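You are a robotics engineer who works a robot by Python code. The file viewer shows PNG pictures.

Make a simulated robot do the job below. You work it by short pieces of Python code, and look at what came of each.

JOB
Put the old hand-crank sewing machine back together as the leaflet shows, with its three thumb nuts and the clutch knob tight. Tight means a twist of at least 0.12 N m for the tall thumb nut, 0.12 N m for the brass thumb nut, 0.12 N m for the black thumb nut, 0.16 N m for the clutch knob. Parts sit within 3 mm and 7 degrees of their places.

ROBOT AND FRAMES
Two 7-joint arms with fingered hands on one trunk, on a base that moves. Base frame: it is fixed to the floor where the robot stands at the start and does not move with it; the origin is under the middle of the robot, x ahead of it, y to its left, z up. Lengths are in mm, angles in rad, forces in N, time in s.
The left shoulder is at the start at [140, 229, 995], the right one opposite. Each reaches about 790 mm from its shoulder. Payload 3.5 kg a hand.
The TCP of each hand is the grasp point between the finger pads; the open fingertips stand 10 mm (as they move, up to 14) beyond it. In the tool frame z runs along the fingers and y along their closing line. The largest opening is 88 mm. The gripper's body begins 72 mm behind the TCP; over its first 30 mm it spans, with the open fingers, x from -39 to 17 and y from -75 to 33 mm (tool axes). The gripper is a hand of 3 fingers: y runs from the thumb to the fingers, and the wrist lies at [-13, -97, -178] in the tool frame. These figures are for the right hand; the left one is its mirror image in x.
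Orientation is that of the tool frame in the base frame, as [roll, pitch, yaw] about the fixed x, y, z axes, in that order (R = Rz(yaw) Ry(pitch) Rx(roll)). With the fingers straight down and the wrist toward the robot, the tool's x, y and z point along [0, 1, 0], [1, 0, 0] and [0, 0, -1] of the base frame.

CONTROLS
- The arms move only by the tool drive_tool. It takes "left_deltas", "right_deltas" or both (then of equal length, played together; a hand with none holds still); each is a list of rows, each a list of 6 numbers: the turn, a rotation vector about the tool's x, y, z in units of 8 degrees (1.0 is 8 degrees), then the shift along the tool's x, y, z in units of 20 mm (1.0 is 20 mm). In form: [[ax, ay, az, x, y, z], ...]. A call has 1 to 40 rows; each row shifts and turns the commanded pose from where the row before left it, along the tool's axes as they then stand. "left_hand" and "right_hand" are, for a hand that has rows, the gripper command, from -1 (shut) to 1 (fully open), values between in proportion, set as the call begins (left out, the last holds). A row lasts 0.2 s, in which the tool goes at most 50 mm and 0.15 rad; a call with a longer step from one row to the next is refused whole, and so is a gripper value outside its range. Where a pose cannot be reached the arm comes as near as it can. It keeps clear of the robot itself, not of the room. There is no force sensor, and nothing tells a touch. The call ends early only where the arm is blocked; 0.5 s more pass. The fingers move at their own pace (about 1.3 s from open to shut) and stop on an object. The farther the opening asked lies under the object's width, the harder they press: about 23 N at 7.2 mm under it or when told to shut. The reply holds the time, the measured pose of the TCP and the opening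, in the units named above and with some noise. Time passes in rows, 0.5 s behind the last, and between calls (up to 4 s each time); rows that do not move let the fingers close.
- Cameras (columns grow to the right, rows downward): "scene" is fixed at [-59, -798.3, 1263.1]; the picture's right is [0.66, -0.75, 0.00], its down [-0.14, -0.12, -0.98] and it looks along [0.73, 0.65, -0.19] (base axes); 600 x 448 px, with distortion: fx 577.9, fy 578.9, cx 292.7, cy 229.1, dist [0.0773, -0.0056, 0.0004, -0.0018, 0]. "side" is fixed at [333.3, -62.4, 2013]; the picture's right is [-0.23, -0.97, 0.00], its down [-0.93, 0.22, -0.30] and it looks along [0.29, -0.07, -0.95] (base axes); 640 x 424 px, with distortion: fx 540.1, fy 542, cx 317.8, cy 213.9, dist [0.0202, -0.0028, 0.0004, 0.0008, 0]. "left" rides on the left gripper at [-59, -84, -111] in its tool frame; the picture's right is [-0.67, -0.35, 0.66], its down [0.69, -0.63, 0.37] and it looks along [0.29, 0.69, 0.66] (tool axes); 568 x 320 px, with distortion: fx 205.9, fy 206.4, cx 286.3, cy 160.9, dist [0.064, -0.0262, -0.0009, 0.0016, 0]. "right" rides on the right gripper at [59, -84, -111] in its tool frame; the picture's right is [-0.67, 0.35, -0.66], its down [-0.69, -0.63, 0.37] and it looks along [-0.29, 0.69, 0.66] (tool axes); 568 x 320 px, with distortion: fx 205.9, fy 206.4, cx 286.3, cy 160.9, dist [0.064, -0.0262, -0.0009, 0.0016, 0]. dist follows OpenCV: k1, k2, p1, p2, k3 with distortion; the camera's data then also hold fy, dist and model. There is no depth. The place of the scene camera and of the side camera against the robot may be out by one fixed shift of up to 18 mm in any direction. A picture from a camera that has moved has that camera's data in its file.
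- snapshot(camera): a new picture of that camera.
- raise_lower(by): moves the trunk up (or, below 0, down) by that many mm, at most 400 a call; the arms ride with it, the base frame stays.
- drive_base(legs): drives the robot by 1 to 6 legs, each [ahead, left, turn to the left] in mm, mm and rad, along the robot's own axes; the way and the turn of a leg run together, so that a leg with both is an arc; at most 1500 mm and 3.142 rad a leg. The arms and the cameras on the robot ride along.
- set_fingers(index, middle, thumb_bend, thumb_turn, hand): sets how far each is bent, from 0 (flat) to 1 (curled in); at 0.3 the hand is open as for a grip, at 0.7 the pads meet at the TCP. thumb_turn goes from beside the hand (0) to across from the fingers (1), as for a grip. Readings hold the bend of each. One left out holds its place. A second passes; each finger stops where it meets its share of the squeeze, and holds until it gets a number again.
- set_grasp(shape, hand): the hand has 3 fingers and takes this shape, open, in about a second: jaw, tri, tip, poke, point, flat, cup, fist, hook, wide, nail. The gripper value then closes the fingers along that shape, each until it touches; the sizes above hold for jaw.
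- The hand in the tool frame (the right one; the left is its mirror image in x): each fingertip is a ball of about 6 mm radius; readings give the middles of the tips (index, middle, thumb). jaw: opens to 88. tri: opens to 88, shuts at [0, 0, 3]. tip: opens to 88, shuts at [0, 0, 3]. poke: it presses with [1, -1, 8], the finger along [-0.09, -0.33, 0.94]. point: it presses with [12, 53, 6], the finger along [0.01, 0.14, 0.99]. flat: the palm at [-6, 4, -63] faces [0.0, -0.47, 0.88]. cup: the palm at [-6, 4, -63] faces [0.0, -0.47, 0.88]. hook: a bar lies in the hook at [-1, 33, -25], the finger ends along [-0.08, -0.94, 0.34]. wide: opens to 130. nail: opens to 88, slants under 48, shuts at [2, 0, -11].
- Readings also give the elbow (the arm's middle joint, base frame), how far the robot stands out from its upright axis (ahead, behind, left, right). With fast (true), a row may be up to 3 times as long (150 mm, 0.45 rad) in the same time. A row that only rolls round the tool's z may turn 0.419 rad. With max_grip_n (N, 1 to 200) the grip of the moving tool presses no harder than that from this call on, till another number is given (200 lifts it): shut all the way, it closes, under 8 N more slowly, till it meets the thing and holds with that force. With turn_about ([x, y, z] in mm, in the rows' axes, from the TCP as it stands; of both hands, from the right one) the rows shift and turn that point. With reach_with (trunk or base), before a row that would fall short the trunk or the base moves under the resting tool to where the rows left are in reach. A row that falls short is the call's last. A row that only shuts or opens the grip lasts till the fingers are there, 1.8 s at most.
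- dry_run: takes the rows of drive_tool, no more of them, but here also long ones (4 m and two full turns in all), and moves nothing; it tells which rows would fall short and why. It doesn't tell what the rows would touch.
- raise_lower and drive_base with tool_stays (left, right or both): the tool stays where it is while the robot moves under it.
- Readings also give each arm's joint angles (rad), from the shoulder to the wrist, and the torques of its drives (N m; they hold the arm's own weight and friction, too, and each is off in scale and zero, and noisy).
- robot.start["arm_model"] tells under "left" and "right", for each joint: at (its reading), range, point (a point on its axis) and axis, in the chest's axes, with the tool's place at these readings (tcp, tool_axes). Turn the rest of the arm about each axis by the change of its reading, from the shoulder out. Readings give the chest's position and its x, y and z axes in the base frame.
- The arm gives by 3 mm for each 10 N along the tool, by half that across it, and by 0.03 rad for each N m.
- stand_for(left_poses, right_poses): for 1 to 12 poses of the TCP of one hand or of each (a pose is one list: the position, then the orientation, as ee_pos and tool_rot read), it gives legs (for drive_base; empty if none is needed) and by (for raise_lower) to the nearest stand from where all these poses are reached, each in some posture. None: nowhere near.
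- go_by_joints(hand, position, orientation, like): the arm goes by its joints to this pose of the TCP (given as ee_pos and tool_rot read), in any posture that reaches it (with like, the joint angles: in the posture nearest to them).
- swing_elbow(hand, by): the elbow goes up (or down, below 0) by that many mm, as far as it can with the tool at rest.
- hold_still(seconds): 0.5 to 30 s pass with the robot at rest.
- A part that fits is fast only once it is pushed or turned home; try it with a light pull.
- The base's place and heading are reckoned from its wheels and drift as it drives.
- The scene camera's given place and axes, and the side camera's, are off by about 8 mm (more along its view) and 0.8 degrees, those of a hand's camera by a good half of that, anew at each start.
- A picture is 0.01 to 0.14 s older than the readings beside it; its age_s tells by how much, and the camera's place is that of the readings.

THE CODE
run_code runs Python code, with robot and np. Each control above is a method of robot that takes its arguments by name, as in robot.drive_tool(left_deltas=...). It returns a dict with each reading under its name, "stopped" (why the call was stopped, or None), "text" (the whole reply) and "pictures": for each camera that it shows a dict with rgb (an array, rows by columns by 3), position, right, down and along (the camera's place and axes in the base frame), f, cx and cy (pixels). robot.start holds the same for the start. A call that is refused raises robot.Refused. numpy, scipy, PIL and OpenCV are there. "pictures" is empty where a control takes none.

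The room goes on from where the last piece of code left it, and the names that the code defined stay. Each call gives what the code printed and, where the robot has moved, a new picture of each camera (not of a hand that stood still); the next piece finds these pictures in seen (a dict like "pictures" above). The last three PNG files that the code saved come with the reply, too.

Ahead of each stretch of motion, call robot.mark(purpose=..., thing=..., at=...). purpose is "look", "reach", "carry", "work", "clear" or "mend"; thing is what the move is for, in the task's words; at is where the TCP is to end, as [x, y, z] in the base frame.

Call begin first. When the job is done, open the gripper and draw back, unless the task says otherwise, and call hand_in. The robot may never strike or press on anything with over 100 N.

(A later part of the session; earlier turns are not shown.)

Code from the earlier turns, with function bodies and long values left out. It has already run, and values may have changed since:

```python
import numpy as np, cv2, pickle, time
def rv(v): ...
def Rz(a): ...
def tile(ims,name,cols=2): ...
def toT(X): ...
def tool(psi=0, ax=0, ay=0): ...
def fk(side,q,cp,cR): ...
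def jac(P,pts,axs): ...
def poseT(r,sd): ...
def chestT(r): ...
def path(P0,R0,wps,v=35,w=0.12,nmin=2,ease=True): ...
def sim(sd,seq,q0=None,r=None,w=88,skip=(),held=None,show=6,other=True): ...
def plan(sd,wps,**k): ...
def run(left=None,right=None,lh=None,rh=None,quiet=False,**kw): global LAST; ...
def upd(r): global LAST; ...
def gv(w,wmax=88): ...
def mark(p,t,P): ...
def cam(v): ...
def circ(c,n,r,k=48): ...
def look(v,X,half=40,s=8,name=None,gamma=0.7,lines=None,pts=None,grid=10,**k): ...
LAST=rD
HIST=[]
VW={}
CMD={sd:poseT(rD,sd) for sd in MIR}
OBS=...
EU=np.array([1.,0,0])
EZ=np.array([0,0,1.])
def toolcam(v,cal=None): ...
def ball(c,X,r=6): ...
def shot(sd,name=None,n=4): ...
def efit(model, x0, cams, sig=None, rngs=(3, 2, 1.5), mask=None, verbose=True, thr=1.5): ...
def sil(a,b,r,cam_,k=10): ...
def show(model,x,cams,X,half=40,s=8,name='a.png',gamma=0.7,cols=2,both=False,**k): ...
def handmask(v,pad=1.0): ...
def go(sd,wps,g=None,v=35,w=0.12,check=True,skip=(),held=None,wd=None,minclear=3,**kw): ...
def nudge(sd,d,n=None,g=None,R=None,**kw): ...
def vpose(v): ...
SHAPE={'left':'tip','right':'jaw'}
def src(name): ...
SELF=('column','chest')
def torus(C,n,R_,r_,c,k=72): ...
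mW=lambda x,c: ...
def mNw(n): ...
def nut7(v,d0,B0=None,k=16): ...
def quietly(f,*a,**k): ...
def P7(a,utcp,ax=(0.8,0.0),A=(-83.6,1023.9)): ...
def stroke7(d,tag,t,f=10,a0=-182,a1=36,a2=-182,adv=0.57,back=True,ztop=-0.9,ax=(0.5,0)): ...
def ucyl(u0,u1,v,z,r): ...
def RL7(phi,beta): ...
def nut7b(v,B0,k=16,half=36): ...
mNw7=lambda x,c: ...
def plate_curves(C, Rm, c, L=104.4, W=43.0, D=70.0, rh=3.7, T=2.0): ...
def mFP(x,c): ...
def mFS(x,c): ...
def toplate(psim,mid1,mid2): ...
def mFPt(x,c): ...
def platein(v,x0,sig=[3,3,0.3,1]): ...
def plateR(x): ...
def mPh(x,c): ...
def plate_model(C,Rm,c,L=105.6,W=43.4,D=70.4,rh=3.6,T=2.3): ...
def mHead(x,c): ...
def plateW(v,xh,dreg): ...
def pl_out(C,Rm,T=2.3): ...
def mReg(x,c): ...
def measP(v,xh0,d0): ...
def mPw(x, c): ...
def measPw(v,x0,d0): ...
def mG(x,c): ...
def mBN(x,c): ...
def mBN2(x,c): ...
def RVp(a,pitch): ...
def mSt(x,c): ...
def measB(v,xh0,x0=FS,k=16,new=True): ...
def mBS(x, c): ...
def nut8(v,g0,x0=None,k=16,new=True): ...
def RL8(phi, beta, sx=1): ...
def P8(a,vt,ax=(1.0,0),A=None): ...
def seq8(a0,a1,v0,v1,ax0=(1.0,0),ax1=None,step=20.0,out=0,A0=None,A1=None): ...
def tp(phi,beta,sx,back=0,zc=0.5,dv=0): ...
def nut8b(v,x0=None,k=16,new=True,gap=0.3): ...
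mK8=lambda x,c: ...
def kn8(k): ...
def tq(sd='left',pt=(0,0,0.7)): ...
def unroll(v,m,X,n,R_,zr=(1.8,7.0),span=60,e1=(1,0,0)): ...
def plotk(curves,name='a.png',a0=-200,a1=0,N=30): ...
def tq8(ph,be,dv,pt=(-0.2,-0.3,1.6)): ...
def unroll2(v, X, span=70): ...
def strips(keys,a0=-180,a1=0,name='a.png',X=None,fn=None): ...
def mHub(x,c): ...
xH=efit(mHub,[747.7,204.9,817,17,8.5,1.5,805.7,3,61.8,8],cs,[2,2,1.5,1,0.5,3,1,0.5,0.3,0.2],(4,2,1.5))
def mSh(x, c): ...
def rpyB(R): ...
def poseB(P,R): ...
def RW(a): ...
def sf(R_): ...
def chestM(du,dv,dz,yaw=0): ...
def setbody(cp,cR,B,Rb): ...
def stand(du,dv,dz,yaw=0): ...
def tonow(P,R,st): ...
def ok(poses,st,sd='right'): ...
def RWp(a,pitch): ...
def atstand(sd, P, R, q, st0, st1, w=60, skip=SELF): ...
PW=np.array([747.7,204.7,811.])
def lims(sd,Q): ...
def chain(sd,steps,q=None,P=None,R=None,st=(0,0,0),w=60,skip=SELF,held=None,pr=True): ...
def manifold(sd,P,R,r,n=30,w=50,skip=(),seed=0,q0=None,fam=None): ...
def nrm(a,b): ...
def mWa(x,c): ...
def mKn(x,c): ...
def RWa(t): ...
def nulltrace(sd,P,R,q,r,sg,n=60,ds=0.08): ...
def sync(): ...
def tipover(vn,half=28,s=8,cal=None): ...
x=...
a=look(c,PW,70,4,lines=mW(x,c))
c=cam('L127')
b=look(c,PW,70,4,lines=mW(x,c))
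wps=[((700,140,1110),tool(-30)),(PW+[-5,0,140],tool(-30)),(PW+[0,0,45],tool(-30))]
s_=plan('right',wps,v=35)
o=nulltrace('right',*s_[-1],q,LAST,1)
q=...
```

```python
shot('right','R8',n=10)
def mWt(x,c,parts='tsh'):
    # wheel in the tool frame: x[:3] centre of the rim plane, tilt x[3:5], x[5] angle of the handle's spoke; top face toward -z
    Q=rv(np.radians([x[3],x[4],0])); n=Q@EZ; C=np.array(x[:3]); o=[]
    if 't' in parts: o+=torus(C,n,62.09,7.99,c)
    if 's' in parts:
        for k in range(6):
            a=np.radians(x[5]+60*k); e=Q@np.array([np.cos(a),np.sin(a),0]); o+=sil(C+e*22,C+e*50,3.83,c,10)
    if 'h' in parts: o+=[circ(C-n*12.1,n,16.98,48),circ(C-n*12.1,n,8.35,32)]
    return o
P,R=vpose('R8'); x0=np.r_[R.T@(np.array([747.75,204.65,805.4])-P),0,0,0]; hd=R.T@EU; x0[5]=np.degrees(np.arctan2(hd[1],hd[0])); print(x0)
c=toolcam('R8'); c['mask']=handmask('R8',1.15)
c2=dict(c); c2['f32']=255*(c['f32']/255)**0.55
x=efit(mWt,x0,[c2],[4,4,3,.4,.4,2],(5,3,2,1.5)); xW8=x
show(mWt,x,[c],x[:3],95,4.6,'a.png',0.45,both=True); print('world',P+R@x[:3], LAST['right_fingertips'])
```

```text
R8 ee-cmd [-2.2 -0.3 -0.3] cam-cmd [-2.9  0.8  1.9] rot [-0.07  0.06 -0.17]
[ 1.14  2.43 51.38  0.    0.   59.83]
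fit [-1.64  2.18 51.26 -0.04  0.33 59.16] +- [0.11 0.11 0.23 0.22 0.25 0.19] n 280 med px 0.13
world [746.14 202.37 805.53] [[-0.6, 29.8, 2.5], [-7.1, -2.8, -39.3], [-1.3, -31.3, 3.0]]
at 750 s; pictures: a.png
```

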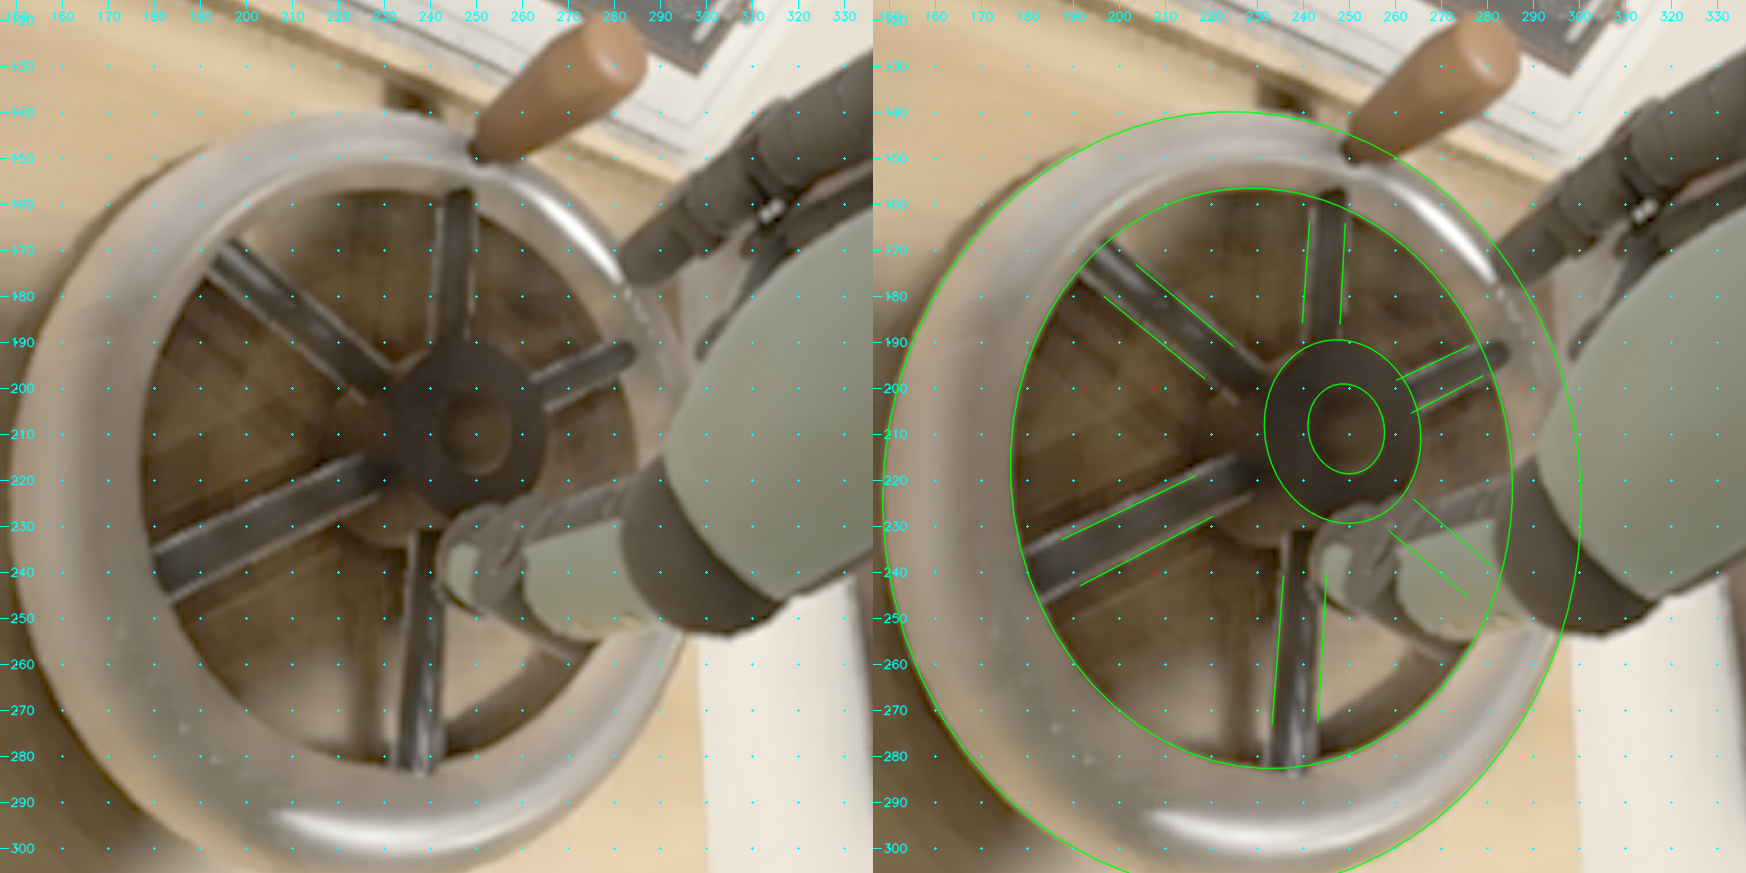

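```python
TW=np.array([-0.6,-0.3,5.0]); P,R=CMD['right']; d=R@(xW8[:3]-TW); print(d)
s_=path(P,R,[(P+d*[1,1,0.4],R@Rz(-0.7)),(P+d,R@Rz(-0.7))],v=10); run(right=s_); shot('right','R9',n=10)
def wheelin(vn,x0,sig=(3,3,3,.5,.5,1.5),parts='tsh',name='a.png',rngs=(4,3,2,1.5),half=125):
    c=toolcam(vn); c['mask']=handmask(vn,1.15); c2=dict(c); c2['f32']=255*(c['f32']/255)**0.55; m=lambda x,c:mWt(x,c,parts)
    x=efit(m,x0,[c2],sig,rngs)
    if name: show(m,x,[c],x[:3],half,440/half,name,0.45,both=True)
    return x
xW9=wheelin('R9',np.r_[TW,0,0,60]); print(LAST['right_fingertips'])
```

```text
[  1.63  -2.14 -46.26]
NOTE ["right joints allow a turn about the tool's z of: [4.712, -3.142]"]
right P [749.9 203.6 809.7] err [ 0.5  1.1 -0. ] rot [-0.1  0.1 -0.1] w 48.8 q [ 2.04  0.31 -1.83  1.84 -2.47  1.79 -1.19] elb [ 693.    1. 1144.] stop None
R9 ee-cmd [ 0.5  1.1 -0. ] cam-cmd [-0.7 -0.6  0.4] rot [-0.09  0.16 -0.12]
fit [-2.07 -2.54  4.62  0.1   0.24 60.07] +- [0.1  0.13 0.18 0.25 0.23 0.21] n 210 med px 0.24
[[-0.6, 29.8, 2.5], [-7.1, -2.8, -39.3], [-1.3, -31.3, 3.0]]
at 752 s; pictures: scene, right, side, a.png
```

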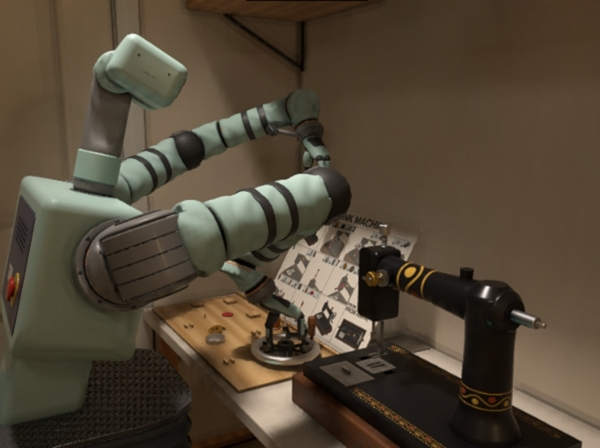

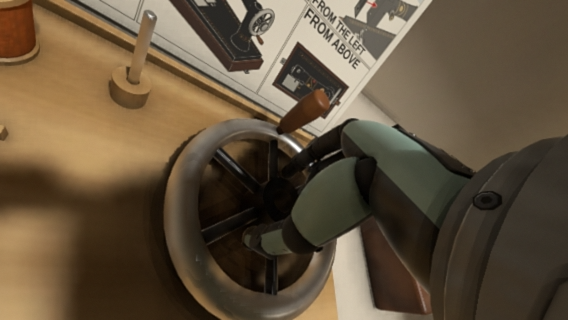

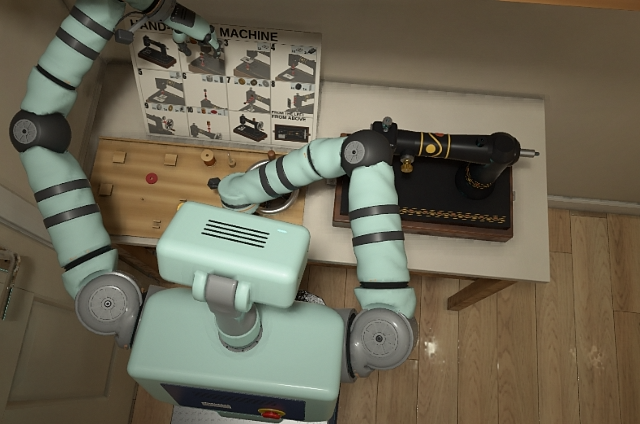

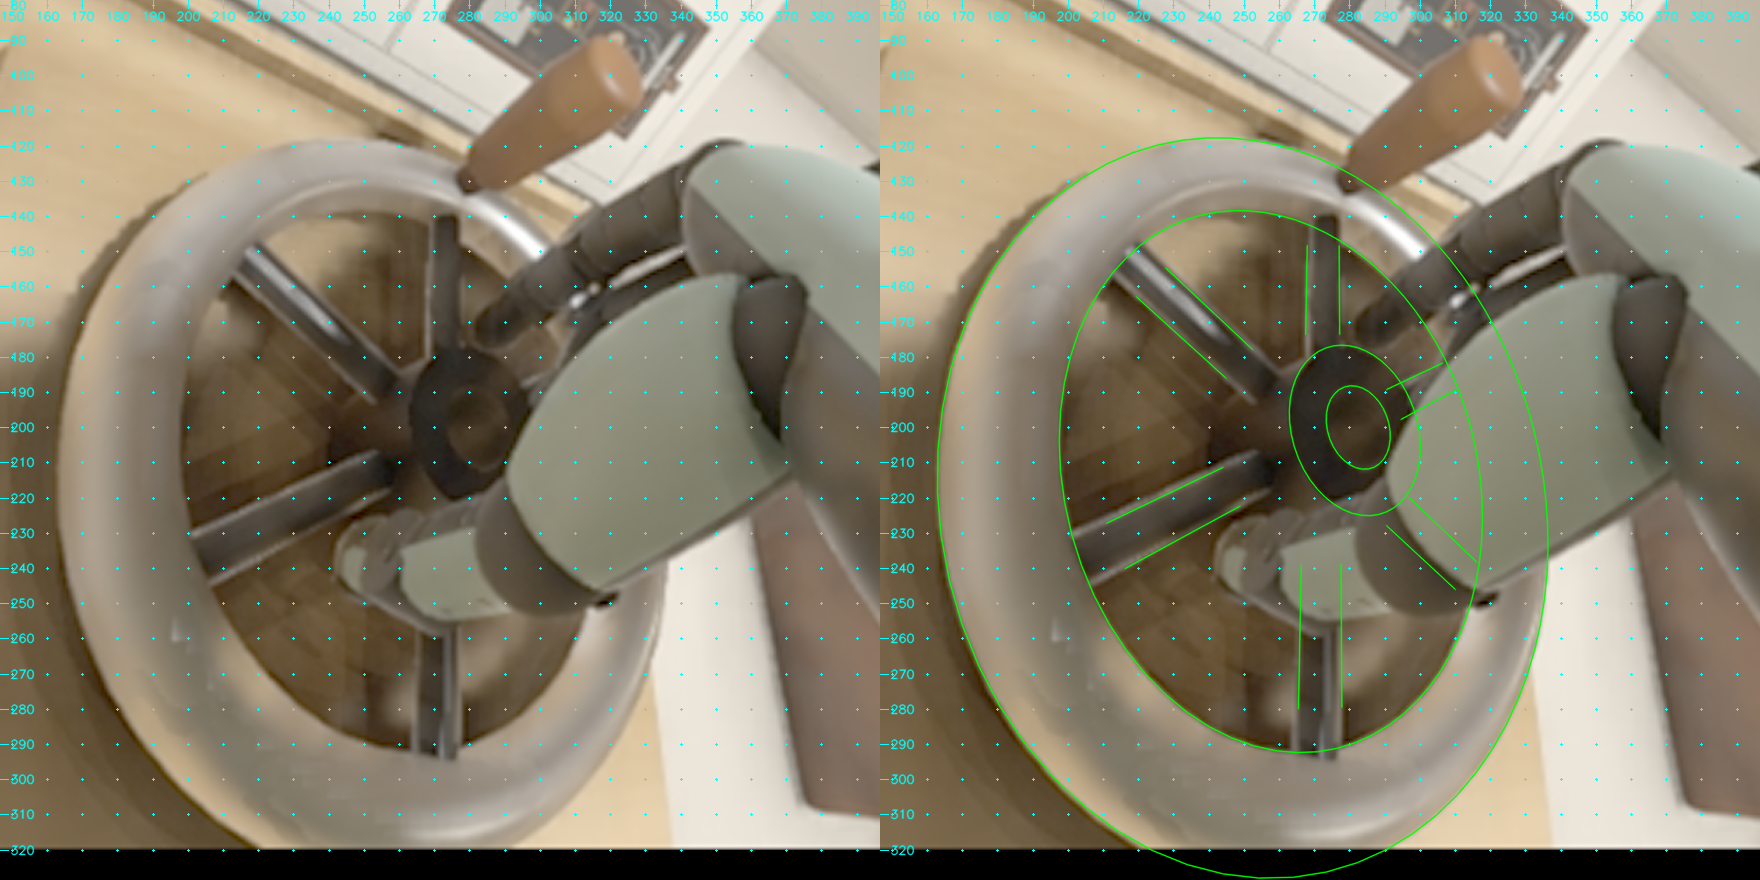

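```python
P,R=CMD['right']; d=R@(xW9[:3]-TW); nudge('right',d,n=1,g=gv(44))
shot('right','R10',n=6); x=wheelin('R10',np.r_[TW,0,0,60],name=None); r_free=LAST
if np.abs(x[:2]-TW[:2]).max()<1.0:
    run(right=[CMD['right']]*6,rh=-1,max_grip_n=200); shot('right','R11',n=8); xW11=wheelin('R11',x); print(LAST['right_fingertips'],LAST['right_bend'])
```

```text
NOTE ["right joints allow a turn about the tool's z of: [4.712, -3.142]"]
right P [745.2 202.7 809.8] err [-1.4  0.3 -0.3] rot [-0.1  0.2 -0. ] w 39.4 q [ 2.05  0.31 -1.83  1.85 -2.47  1.79 -1.18] elb [ 691.   -2. 1147.] stop None
R10 ee-cmd [-1.4  0.3 -0.3] cam-cmd [-0.5  1.  -0.2] rot [-0.1   0.09 -0.15]
fit [-0.33  0.17  5.12  0.18  0.24 59.83] +- [0.09 0.12 0.17 0.21 0.21 0.16] n 212 med px 0.14
NOTE ["right joints allow a turn about the tool's z of: [4.712, -3.142]"]
right P [745.2 202.5 809.4] err [-1.5  0.2 -0.7] rot [-0.2  0.2 -0.1] w 23.1 q [ 2.05  0.31 -1.83  1.85 -2.47  1.79 -1.18] elb [ 692.    1. 1147.] stop None
R11 ee-cmd [-1.5  0.2 -0.7] cam-cmd [-0.5  0.9 -0.6] rot [-0.11  0.09 -0.17]
fit [-0.47  0.05  4.68  0.1   0.33 61.65] +- [0.1  0.12 0.18 0.23 0.21 0.18] n 200 med px 0.23
[[0.3, 17.7, 2.7], [-7.3, -2.9, -47.2], [1.0, -19.3, 2.1]] [0.59, 0.99, 0.57, 1.0]
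at 754 s; pictures: scene, right, side, a.png
```

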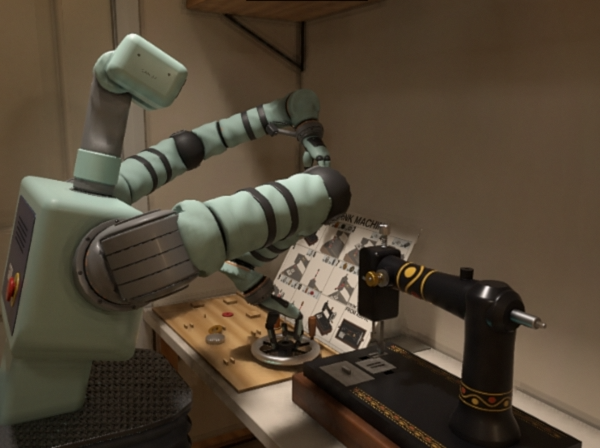

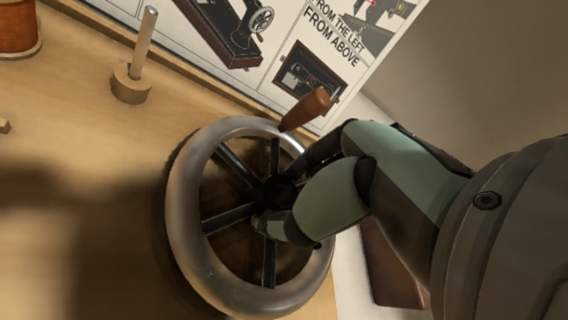

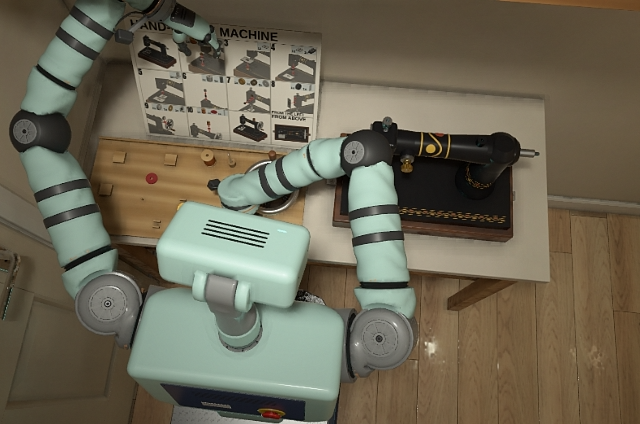

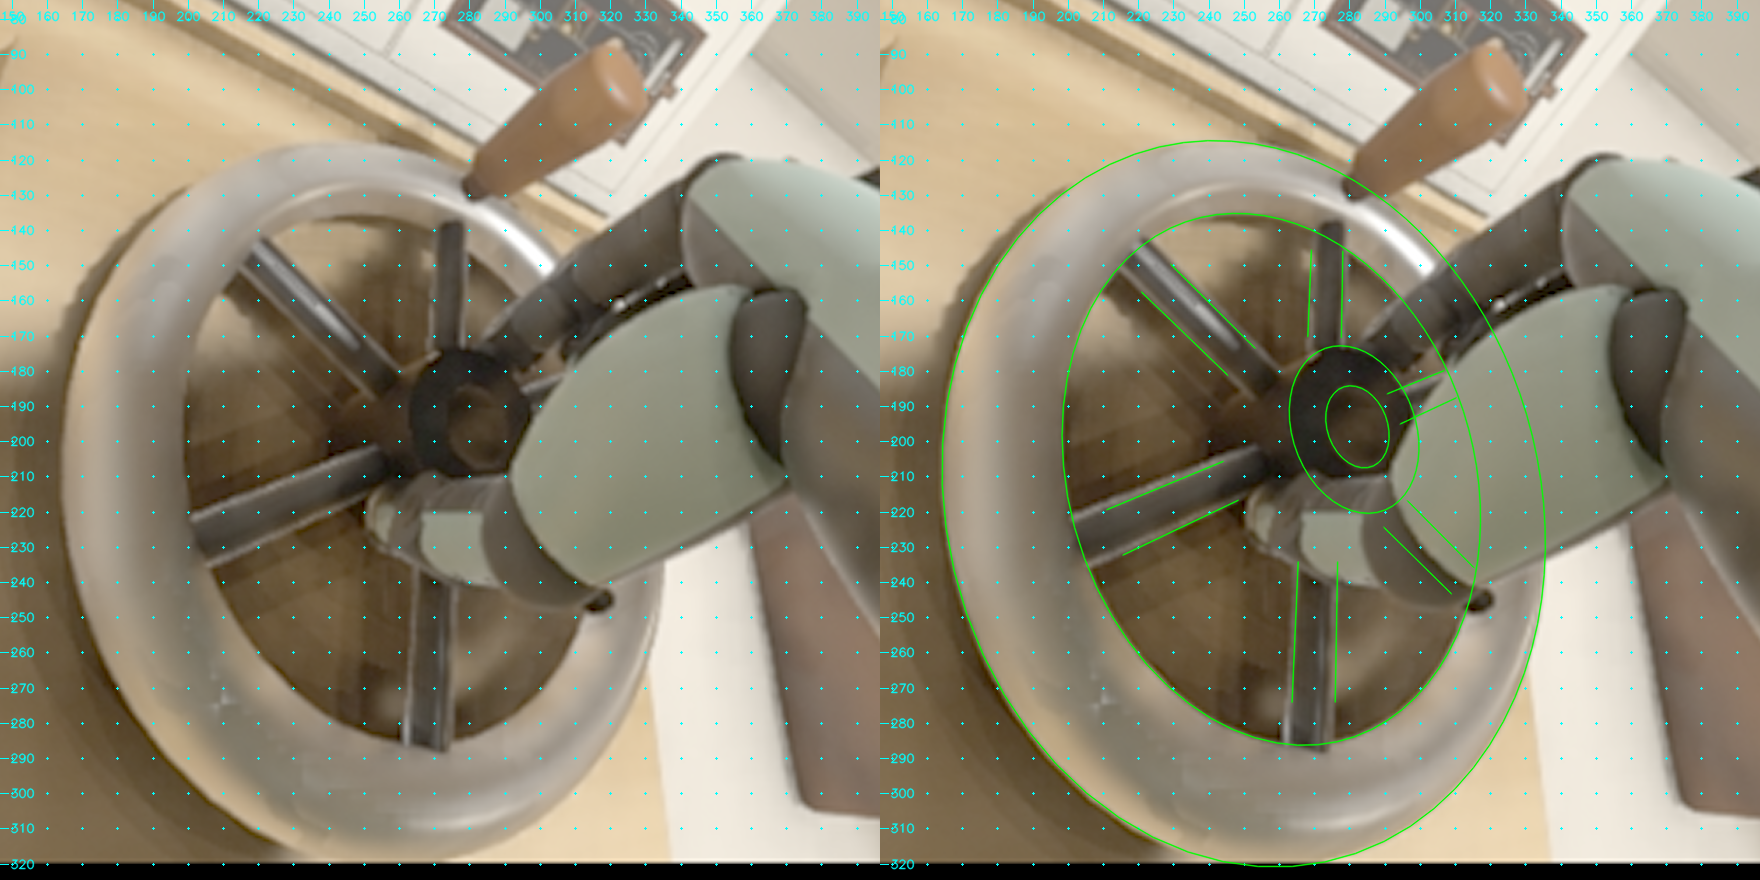

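```python
o=[]
for k in ('R9','R10','R11'):
    v=VW[k]; c=toolcam(v); T=np.array(v['r']['right_fingertips']); print(k,v['r']['right_width'],T.tolist(),v['r']['right_bend'])
    o.append(look(c,[0,-8,3],45,7,None,0.42,[ball(c,T[0],6),ball(c,T[2],6.8)]))
tile(o,'a.png',3)
for h in HIST:
    if h.get('left_shape')=='tip': print(h['clock'],h['left_width'],h['left_fingertips'][0],h['left_fingertips'][2],end=' | ')
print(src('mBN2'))
```

```text
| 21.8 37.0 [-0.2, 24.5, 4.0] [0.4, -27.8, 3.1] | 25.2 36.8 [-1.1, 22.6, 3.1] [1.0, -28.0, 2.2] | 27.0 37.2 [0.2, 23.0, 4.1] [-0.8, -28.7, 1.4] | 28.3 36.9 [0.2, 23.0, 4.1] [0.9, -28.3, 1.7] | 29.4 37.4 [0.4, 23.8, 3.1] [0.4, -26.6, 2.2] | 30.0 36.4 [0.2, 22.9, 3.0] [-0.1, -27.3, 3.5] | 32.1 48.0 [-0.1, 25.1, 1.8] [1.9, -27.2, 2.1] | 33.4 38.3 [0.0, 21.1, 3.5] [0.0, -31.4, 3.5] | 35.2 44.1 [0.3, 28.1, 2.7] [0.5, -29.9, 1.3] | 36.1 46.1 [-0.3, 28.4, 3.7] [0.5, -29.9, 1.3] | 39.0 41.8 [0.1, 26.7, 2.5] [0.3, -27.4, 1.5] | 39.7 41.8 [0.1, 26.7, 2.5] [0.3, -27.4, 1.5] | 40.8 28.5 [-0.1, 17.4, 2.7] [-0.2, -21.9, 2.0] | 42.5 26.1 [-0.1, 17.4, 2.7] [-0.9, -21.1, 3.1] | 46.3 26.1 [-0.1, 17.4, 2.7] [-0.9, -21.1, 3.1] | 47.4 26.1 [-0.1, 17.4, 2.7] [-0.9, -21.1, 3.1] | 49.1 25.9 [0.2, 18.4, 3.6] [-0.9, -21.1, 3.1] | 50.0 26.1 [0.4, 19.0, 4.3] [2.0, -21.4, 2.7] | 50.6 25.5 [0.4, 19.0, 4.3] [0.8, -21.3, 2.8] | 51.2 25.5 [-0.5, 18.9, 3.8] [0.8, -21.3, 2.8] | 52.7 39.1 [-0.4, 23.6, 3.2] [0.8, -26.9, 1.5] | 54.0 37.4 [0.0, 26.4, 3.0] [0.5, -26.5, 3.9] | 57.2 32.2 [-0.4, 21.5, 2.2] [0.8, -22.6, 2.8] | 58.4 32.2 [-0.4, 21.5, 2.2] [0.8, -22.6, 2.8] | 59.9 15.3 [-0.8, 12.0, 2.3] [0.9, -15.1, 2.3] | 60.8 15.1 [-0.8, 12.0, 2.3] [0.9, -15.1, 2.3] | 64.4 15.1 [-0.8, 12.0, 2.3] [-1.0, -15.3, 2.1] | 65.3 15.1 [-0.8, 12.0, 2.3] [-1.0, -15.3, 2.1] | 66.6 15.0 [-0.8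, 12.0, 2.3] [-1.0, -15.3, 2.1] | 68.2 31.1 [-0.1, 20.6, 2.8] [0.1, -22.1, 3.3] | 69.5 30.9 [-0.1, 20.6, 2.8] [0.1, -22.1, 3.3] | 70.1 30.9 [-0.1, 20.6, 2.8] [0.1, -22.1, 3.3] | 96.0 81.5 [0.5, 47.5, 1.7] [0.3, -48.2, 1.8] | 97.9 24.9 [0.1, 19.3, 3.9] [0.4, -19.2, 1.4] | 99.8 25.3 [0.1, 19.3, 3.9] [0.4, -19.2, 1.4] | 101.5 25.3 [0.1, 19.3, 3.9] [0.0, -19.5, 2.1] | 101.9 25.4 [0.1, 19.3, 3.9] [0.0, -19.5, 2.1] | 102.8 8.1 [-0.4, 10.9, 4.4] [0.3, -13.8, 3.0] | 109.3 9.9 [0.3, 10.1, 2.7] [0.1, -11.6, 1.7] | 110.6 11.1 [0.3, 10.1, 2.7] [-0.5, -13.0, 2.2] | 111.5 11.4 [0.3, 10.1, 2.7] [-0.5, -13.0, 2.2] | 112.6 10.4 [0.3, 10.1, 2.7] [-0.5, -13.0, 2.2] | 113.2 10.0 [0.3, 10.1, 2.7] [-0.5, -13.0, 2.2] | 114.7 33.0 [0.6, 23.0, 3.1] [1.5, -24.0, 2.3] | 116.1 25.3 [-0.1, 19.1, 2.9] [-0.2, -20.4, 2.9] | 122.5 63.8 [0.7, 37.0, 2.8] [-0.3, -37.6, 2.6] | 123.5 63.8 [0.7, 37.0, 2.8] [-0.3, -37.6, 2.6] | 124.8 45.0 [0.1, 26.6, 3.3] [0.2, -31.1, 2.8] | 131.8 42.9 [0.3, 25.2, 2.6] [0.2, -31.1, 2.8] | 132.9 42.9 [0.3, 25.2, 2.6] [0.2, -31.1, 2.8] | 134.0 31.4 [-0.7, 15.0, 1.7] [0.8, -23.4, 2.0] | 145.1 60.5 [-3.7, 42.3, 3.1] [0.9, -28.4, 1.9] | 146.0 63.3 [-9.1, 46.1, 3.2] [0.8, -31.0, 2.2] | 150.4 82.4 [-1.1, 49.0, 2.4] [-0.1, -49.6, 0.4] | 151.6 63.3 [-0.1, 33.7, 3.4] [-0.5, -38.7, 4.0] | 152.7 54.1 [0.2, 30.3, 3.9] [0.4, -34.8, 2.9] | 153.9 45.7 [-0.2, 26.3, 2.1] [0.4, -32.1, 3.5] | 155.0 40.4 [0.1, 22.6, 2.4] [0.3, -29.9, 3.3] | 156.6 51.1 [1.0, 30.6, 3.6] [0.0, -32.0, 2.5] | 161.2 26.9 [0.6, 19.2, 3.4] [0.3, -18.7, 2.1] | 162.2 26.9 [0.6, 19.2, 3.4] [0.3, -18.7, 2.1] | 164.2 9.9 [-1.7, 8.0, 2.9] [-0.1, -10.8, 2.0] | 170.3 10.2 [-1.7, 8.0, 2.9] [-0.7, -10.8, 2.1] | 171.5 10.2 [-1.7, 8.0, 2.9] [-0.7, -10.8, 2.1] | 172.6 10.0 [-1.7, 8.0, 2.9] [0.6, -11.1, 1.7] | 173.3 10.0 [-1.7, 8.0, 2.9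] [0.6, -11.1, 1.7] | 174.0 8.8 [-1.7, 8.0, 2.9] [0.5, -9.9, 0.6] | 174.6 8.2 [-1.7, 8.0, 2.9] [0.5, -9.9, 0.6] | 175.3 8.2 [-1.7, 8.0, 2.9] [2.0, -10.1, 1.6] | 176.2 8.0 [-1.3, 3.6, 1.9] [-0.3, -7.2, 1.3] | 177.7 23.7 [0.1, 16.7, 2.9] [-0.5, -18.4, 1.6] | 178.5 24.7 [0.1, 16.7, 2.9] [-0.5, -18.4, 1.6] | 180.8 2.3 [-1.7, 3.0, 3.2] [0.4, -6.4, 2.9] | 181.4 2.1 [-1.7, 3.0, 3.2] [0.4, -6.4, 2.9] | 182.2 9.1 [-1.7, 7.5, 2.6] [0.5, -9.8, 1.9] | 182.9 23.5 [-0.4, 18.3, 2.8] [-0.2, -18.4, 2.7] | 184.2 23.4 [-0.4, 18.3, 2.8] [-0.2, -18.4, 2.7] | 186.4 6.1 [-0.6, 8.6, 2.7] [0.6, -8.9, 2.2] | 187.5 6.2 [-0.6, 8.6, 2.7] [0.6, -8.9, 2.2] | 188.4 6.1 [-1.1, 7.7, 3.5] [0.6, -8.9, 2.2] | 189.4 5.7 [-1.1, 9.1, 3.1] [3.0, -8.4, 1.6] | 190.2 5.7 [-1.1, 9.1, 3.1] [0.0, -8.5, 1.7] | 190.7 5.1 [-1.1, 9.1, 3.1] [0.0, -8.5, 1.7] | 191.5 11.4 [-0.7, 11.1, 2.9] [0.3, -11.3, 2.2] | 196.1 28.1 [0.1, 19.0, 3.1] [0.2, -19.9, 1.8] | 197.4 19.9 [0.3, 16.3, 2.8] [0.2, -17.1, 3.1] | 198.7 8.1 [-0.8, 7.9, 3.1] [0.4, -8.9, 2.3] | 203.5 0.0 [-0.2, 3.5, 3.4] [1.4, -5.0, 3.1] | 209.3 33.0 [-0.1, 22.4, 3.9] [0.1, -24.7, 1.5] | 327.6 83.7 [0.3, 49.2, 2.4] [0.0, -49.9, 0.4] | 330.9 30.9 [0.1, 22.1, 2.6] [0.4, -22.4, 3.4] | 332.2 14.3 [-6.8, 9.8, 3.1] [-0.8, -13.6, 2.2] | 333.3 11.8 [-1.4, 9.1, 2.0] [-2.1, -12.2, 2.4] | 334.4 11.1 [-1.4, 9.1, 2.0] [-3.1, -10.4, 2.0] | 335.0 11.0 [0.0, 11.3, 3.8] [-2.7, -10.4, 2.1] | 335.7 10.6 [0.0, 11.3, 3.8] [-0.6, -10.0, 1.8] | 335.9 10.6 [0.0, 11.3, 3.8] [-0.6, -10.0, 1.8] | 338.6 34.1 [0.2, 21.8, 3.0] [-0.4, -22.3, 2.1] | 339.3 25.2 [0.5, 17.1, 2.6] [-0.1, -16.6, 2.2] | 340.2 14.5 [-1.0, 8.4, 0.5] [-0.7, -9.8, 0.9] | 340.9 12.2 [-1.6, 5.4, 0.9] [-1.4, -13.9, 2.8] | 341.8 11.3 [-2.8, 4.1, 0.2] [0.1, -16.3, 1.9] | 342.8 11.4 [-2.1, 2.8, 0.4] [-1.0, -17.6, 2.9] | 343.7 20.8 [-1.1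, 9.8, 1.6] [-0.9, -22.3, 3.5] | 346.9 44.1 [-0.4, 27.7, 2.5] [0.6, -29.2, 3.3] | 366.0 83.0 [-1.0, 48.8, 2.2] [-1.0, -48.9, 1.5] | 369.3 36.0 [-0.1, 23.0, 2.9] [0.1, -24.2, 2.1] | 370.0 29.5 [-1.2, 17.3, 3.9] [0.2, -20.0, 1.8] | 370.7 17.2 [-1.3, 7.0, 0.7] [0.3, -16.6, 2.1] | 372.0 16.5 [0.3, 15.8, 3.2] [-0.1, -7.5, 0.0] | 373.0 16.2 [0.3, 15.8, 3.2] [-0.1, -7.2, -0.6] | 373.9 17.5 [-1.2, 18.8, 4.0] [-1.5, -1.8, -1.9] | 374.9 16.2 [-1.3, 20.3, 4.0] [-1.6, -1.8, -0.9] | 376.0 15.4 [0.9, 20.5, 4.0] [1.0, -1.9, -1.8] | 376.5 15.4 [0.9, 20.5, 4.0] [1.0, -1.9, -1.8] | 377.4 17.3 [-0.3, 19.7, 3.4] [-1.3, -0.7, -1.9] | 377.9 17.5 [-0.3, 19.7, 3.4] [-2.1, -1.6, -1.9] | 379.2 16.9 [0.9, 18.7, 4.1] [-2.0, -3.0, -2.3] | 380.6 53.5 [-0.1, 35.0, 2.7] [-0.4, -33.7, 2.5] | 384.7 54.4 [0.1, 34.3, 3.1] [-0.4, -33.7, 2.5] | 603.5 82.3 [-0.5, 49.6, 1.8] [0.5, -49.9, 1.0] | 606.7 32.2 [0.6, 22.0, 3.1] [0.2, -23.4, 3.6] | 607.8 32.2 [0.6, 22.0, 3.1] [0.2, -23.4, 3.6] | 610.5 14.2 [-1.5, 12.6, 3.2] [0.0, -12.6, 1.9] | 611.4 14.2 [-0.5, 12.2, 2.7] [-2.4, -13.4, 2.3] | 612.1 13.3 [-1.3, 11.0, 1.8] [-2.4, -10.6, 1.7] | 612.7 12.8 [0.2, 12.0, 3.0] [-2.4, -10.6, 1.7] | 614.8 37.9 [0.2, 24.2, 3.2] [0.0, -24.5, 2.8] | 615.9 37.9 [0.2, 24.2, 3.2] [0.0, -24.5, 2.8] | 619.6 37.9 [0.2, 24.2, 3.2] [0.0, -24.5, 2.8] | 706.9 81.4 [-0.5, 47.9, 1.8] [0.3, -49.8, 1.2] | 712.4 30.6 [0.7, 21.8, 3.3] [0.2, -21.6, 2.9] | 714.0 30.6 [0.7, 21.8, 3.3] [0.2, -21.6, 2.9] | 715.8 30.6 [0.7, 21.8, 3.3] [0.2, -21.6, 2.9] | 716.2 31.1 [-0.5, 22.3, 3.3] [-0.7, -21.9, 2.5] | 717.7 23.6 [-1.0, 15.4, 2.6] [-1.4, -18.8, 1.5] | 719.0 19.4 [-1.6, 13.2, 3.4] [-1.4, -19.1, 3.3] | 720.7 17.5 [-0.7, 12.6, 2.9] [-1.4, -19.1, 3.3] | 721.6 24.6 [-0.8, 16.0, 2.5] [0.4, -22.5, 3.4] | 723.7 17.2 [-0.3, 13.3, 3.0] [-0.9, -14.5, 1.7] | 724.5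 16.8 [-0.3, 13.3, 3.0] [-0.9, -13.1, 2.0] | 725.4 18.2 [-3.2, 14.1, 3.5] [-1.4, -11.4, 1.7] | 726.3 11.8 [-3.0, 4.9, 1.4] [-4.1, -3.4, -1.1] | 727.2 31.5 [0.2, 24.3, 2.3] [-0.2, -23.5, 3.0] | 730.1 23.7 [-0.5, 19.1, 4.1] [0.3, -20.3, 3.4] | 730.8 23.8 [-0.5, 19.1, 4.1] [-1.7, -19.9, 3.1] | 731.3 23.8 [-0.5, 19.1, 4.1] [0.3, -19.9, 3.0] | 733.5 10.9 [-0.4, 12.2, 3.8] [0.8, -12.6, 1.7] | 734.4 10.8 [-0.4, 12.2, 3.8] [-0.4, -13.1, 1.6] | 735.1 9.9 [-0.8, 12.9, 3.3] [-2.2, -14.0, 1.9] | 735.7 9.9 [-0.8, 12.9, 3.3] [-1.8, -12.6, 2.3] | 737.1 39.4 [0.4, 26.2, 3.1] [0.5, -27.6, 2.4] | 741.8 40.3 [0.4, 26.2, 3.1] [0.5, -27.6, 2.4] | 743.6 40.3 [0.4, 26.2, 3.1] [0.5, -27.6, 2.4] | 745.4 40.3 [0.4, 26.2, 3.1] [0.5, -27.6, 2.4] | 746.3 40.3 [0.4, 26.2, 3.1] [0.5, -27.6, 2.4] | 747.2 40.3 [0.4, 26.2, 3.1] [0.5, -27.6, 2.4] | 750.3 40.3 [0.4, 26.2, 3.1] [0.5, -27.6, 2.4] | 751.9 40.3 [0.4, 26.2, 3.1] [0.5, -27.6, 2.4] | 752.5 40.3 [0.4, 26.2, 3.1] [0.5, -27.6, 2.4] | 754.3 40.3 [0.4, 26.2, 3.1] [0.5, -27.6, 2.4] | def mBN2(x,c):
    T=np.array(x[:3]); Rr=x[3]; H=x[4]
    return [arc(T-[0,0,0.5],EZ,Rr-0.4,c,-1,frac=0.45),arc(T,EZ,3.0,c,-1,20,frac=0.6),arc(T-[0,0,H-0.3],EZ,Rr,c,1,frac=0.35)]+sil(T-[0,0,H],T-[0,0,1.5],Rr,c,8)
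at 754 s; pictures: a.png
```

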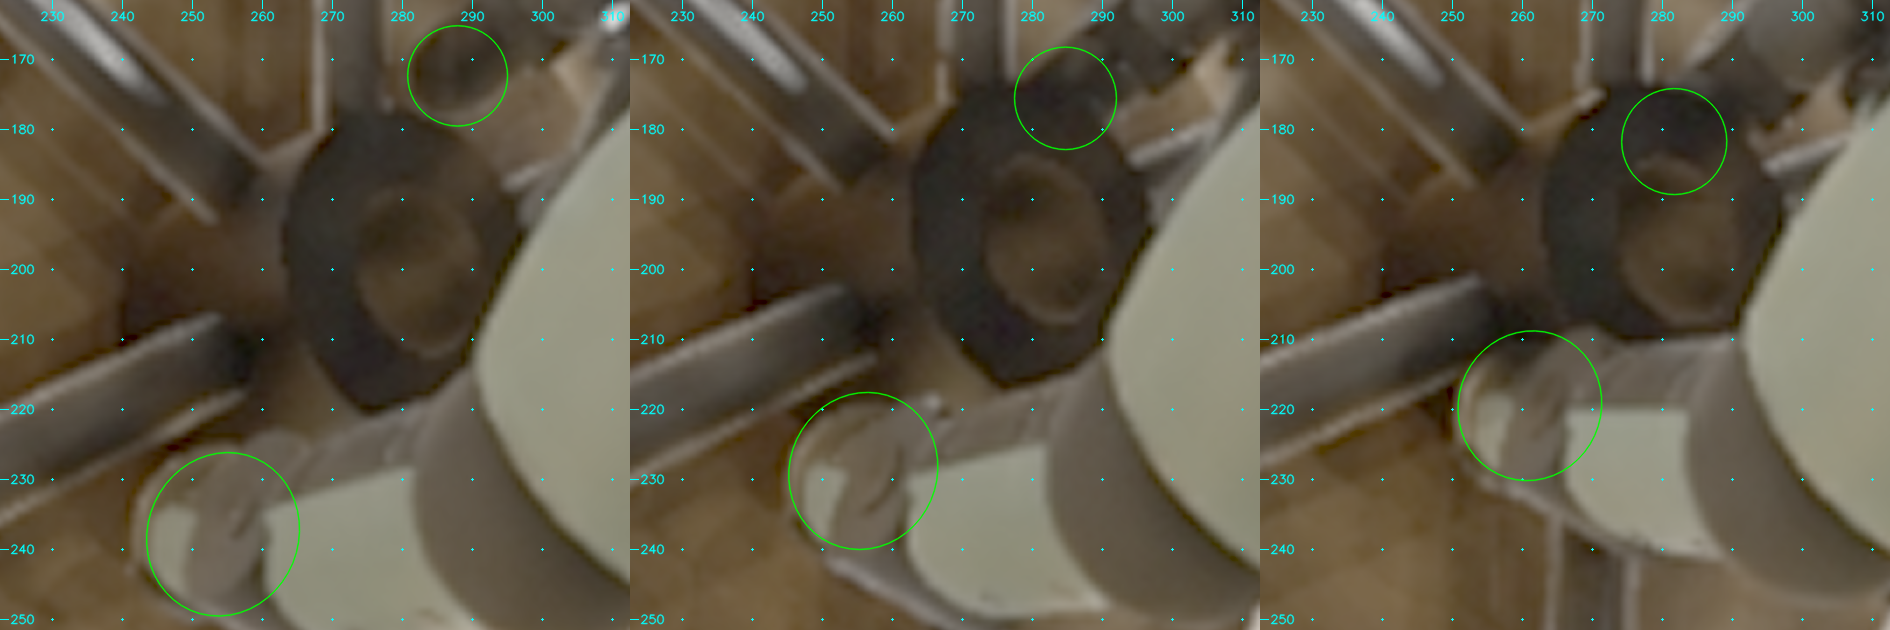

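```python
r_grip=LAST; mark('carry','hand wheel',[786.7,-319,1024.5]); OBS.pop('wheel',None); OBS.pop('whandle',None)
nudge('right',[0,0,18],n=3); shot('right','R12',n=8); xW12=wheelin('R12',xW11,sig=(3,3,5,5,5,3),rngs=(6,4,3,2,1.5)); print(LAST['right_fingertips'],LAST['right_bend'])
print(np.array(LAST['right_joint torques'])-r_free['right_joint torques'])
cp,cR=chestT(LAST); p,A,pts,axs=fk('right',LAST['right_joint angles'],cp,cR); J=jac(p,pts,axs); print((J[2]/1000).round(3))
```

```text
NOTE ["right joints allow a turn about the tool's z of: [4.712, -1.745]"]
right P [745.2 203.2 829.1] err [-1.4  0.8  1. ] rot [-0.1  0.3 -0. ] w 22.8 q [ 2.08  0.33 -1.81  1.87 -2.44  1.81 -1.2 ] elb [ 690.   -2. 1162.] stop None
R12 ee-cmd [-1.4  0.8  1. ] cam-cmd [-0.8  1.1  0.7] rot [-0.03  0.18 -0.05]
fit [-0.58  0.08  5.39  0.58 -2.96 63.23] +- [0.1  0.12 0.19 0.33 0.27 0.21] n 204 med px 0.23
[[0.3, 17.7, 2.7], [-7.3, -1.5, -48.8], [1.0, -19.3, 2.1]] [0.58, 1.0, 0.57, 1.0]
[ 3.42  1.39  1.15 -0.41 -0.57  0.08  0.03]
[ 0.36  0.16  0.21 -0.08 -0.07  0.03  0.01]
at 755 s; pictures: scene, right, side, a.png
```

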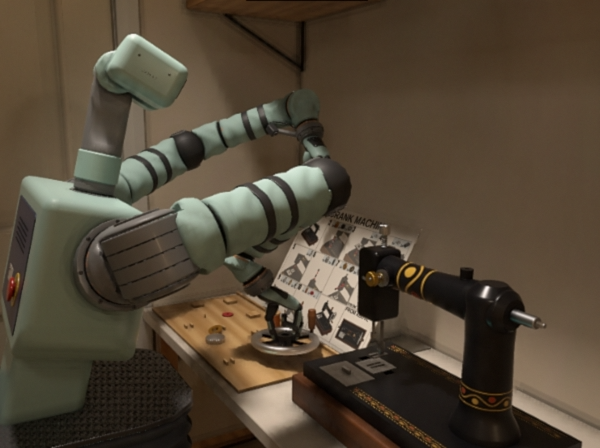

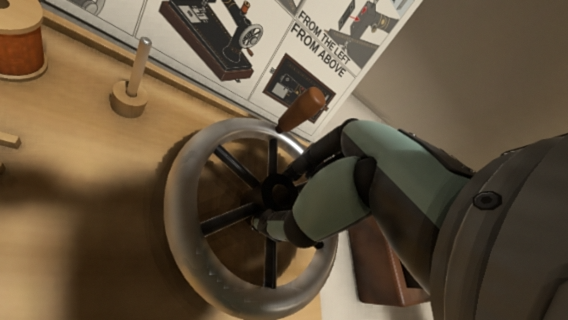

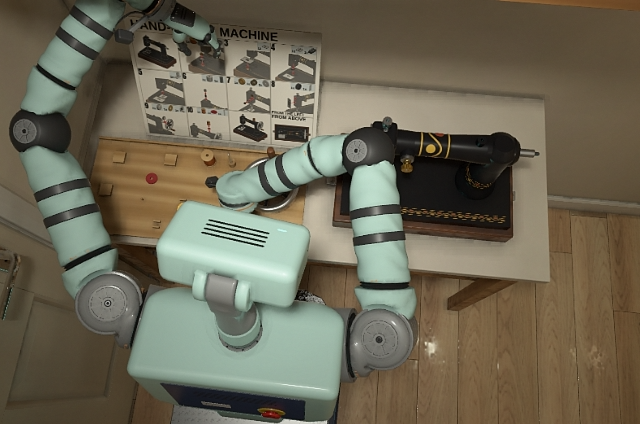

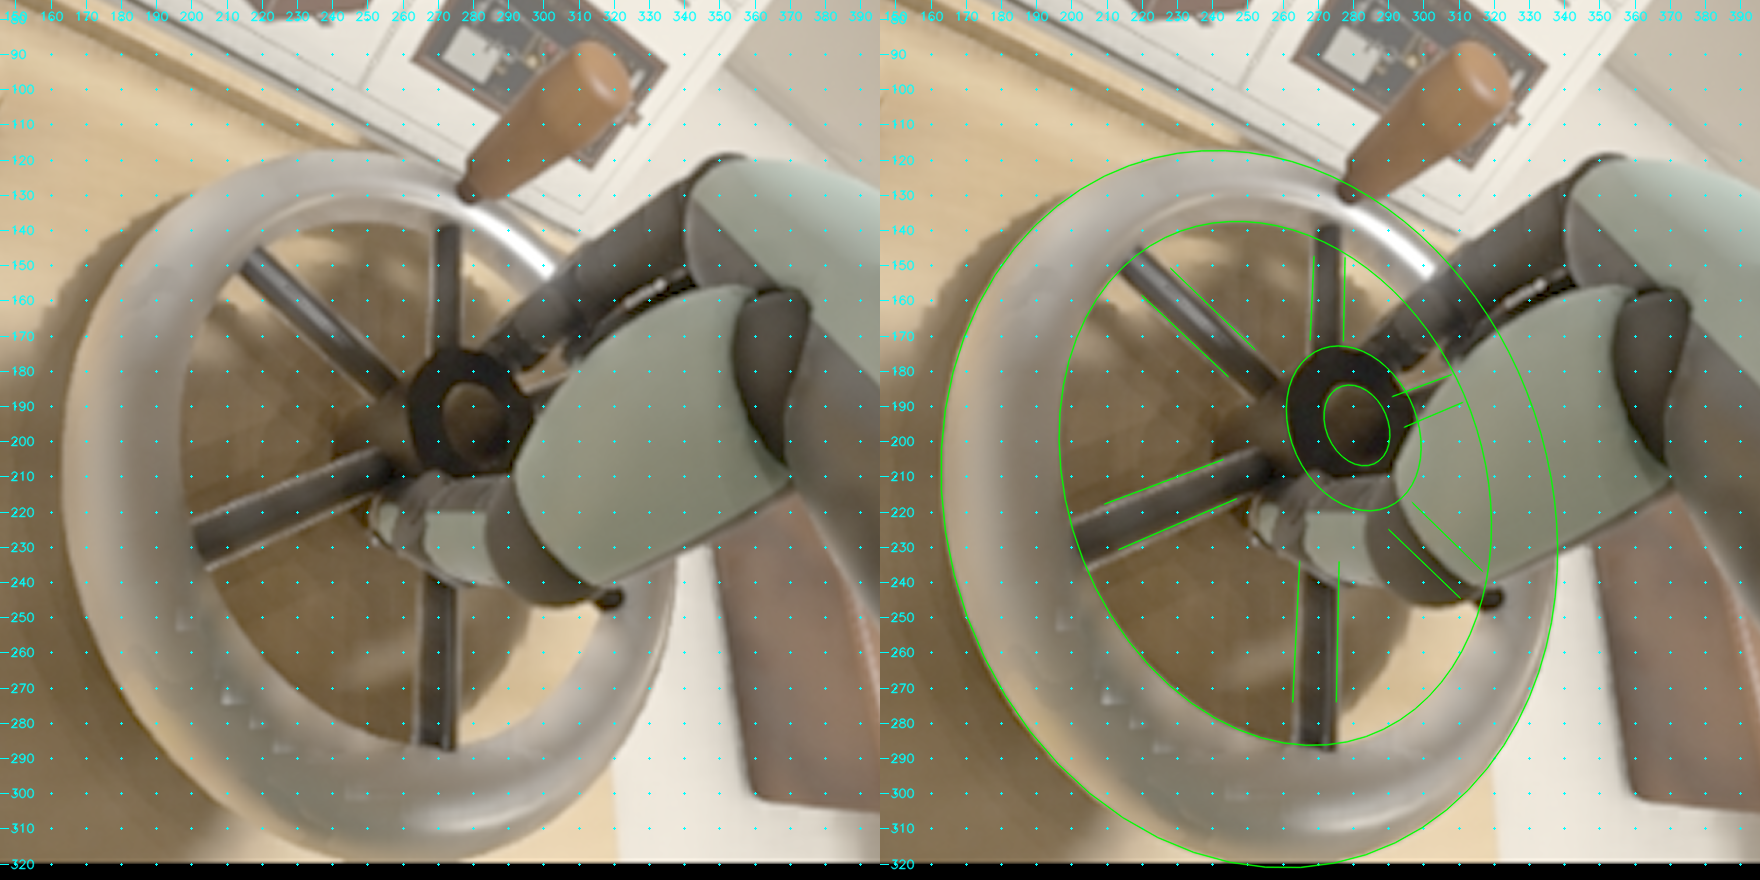

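```python
for i in range(2):
    upd(robot.hold_still(seconds=1.0)); shot('right','R13',n=6); xW13=wheelin('R13',xW12,sig=(3,3,5,5,5,3),rngs=(6,4,3,2,1.5),name=None); print(LAST['clock'],LAST['right_width'],LAST['right_fingertips'])
```

```text
R13 ee-cmd [-1.2  0.8  0.9] cam-cmd [-0.6  1.1  0.7] rot [-0.02  0.16 -0.08]
fit [-0.53  0.06  5.4   0.67 -2.19 63.23] +- [0.1  0.11 0.18 0.32 0.24 0.19] n 206 med px 0.22
756.4 22.8 [[0.3, 17.7, 2.7], [-7.3, -1.5, -48.8], [1.0, -19.3, 2.1]]
R13 ee-cmd [-1.2  0.9  0.9] cam-cmd [-0.6  1.1  0.6] rot [-0.02  0.16 -0.08]
fit [-0.57  0.04  5.37  0.7  -2.55 63.26] +- [0.1  0.11 0.17 0.29 0.25 0.19] n 206 med px 0.23
757.4 22.8 [[0.3, 17.7, 2.7], [-7.3, -1.5, -48.8], [1.0, -19.3, 2.1]]
at 757 s; pictures: scene, side
```

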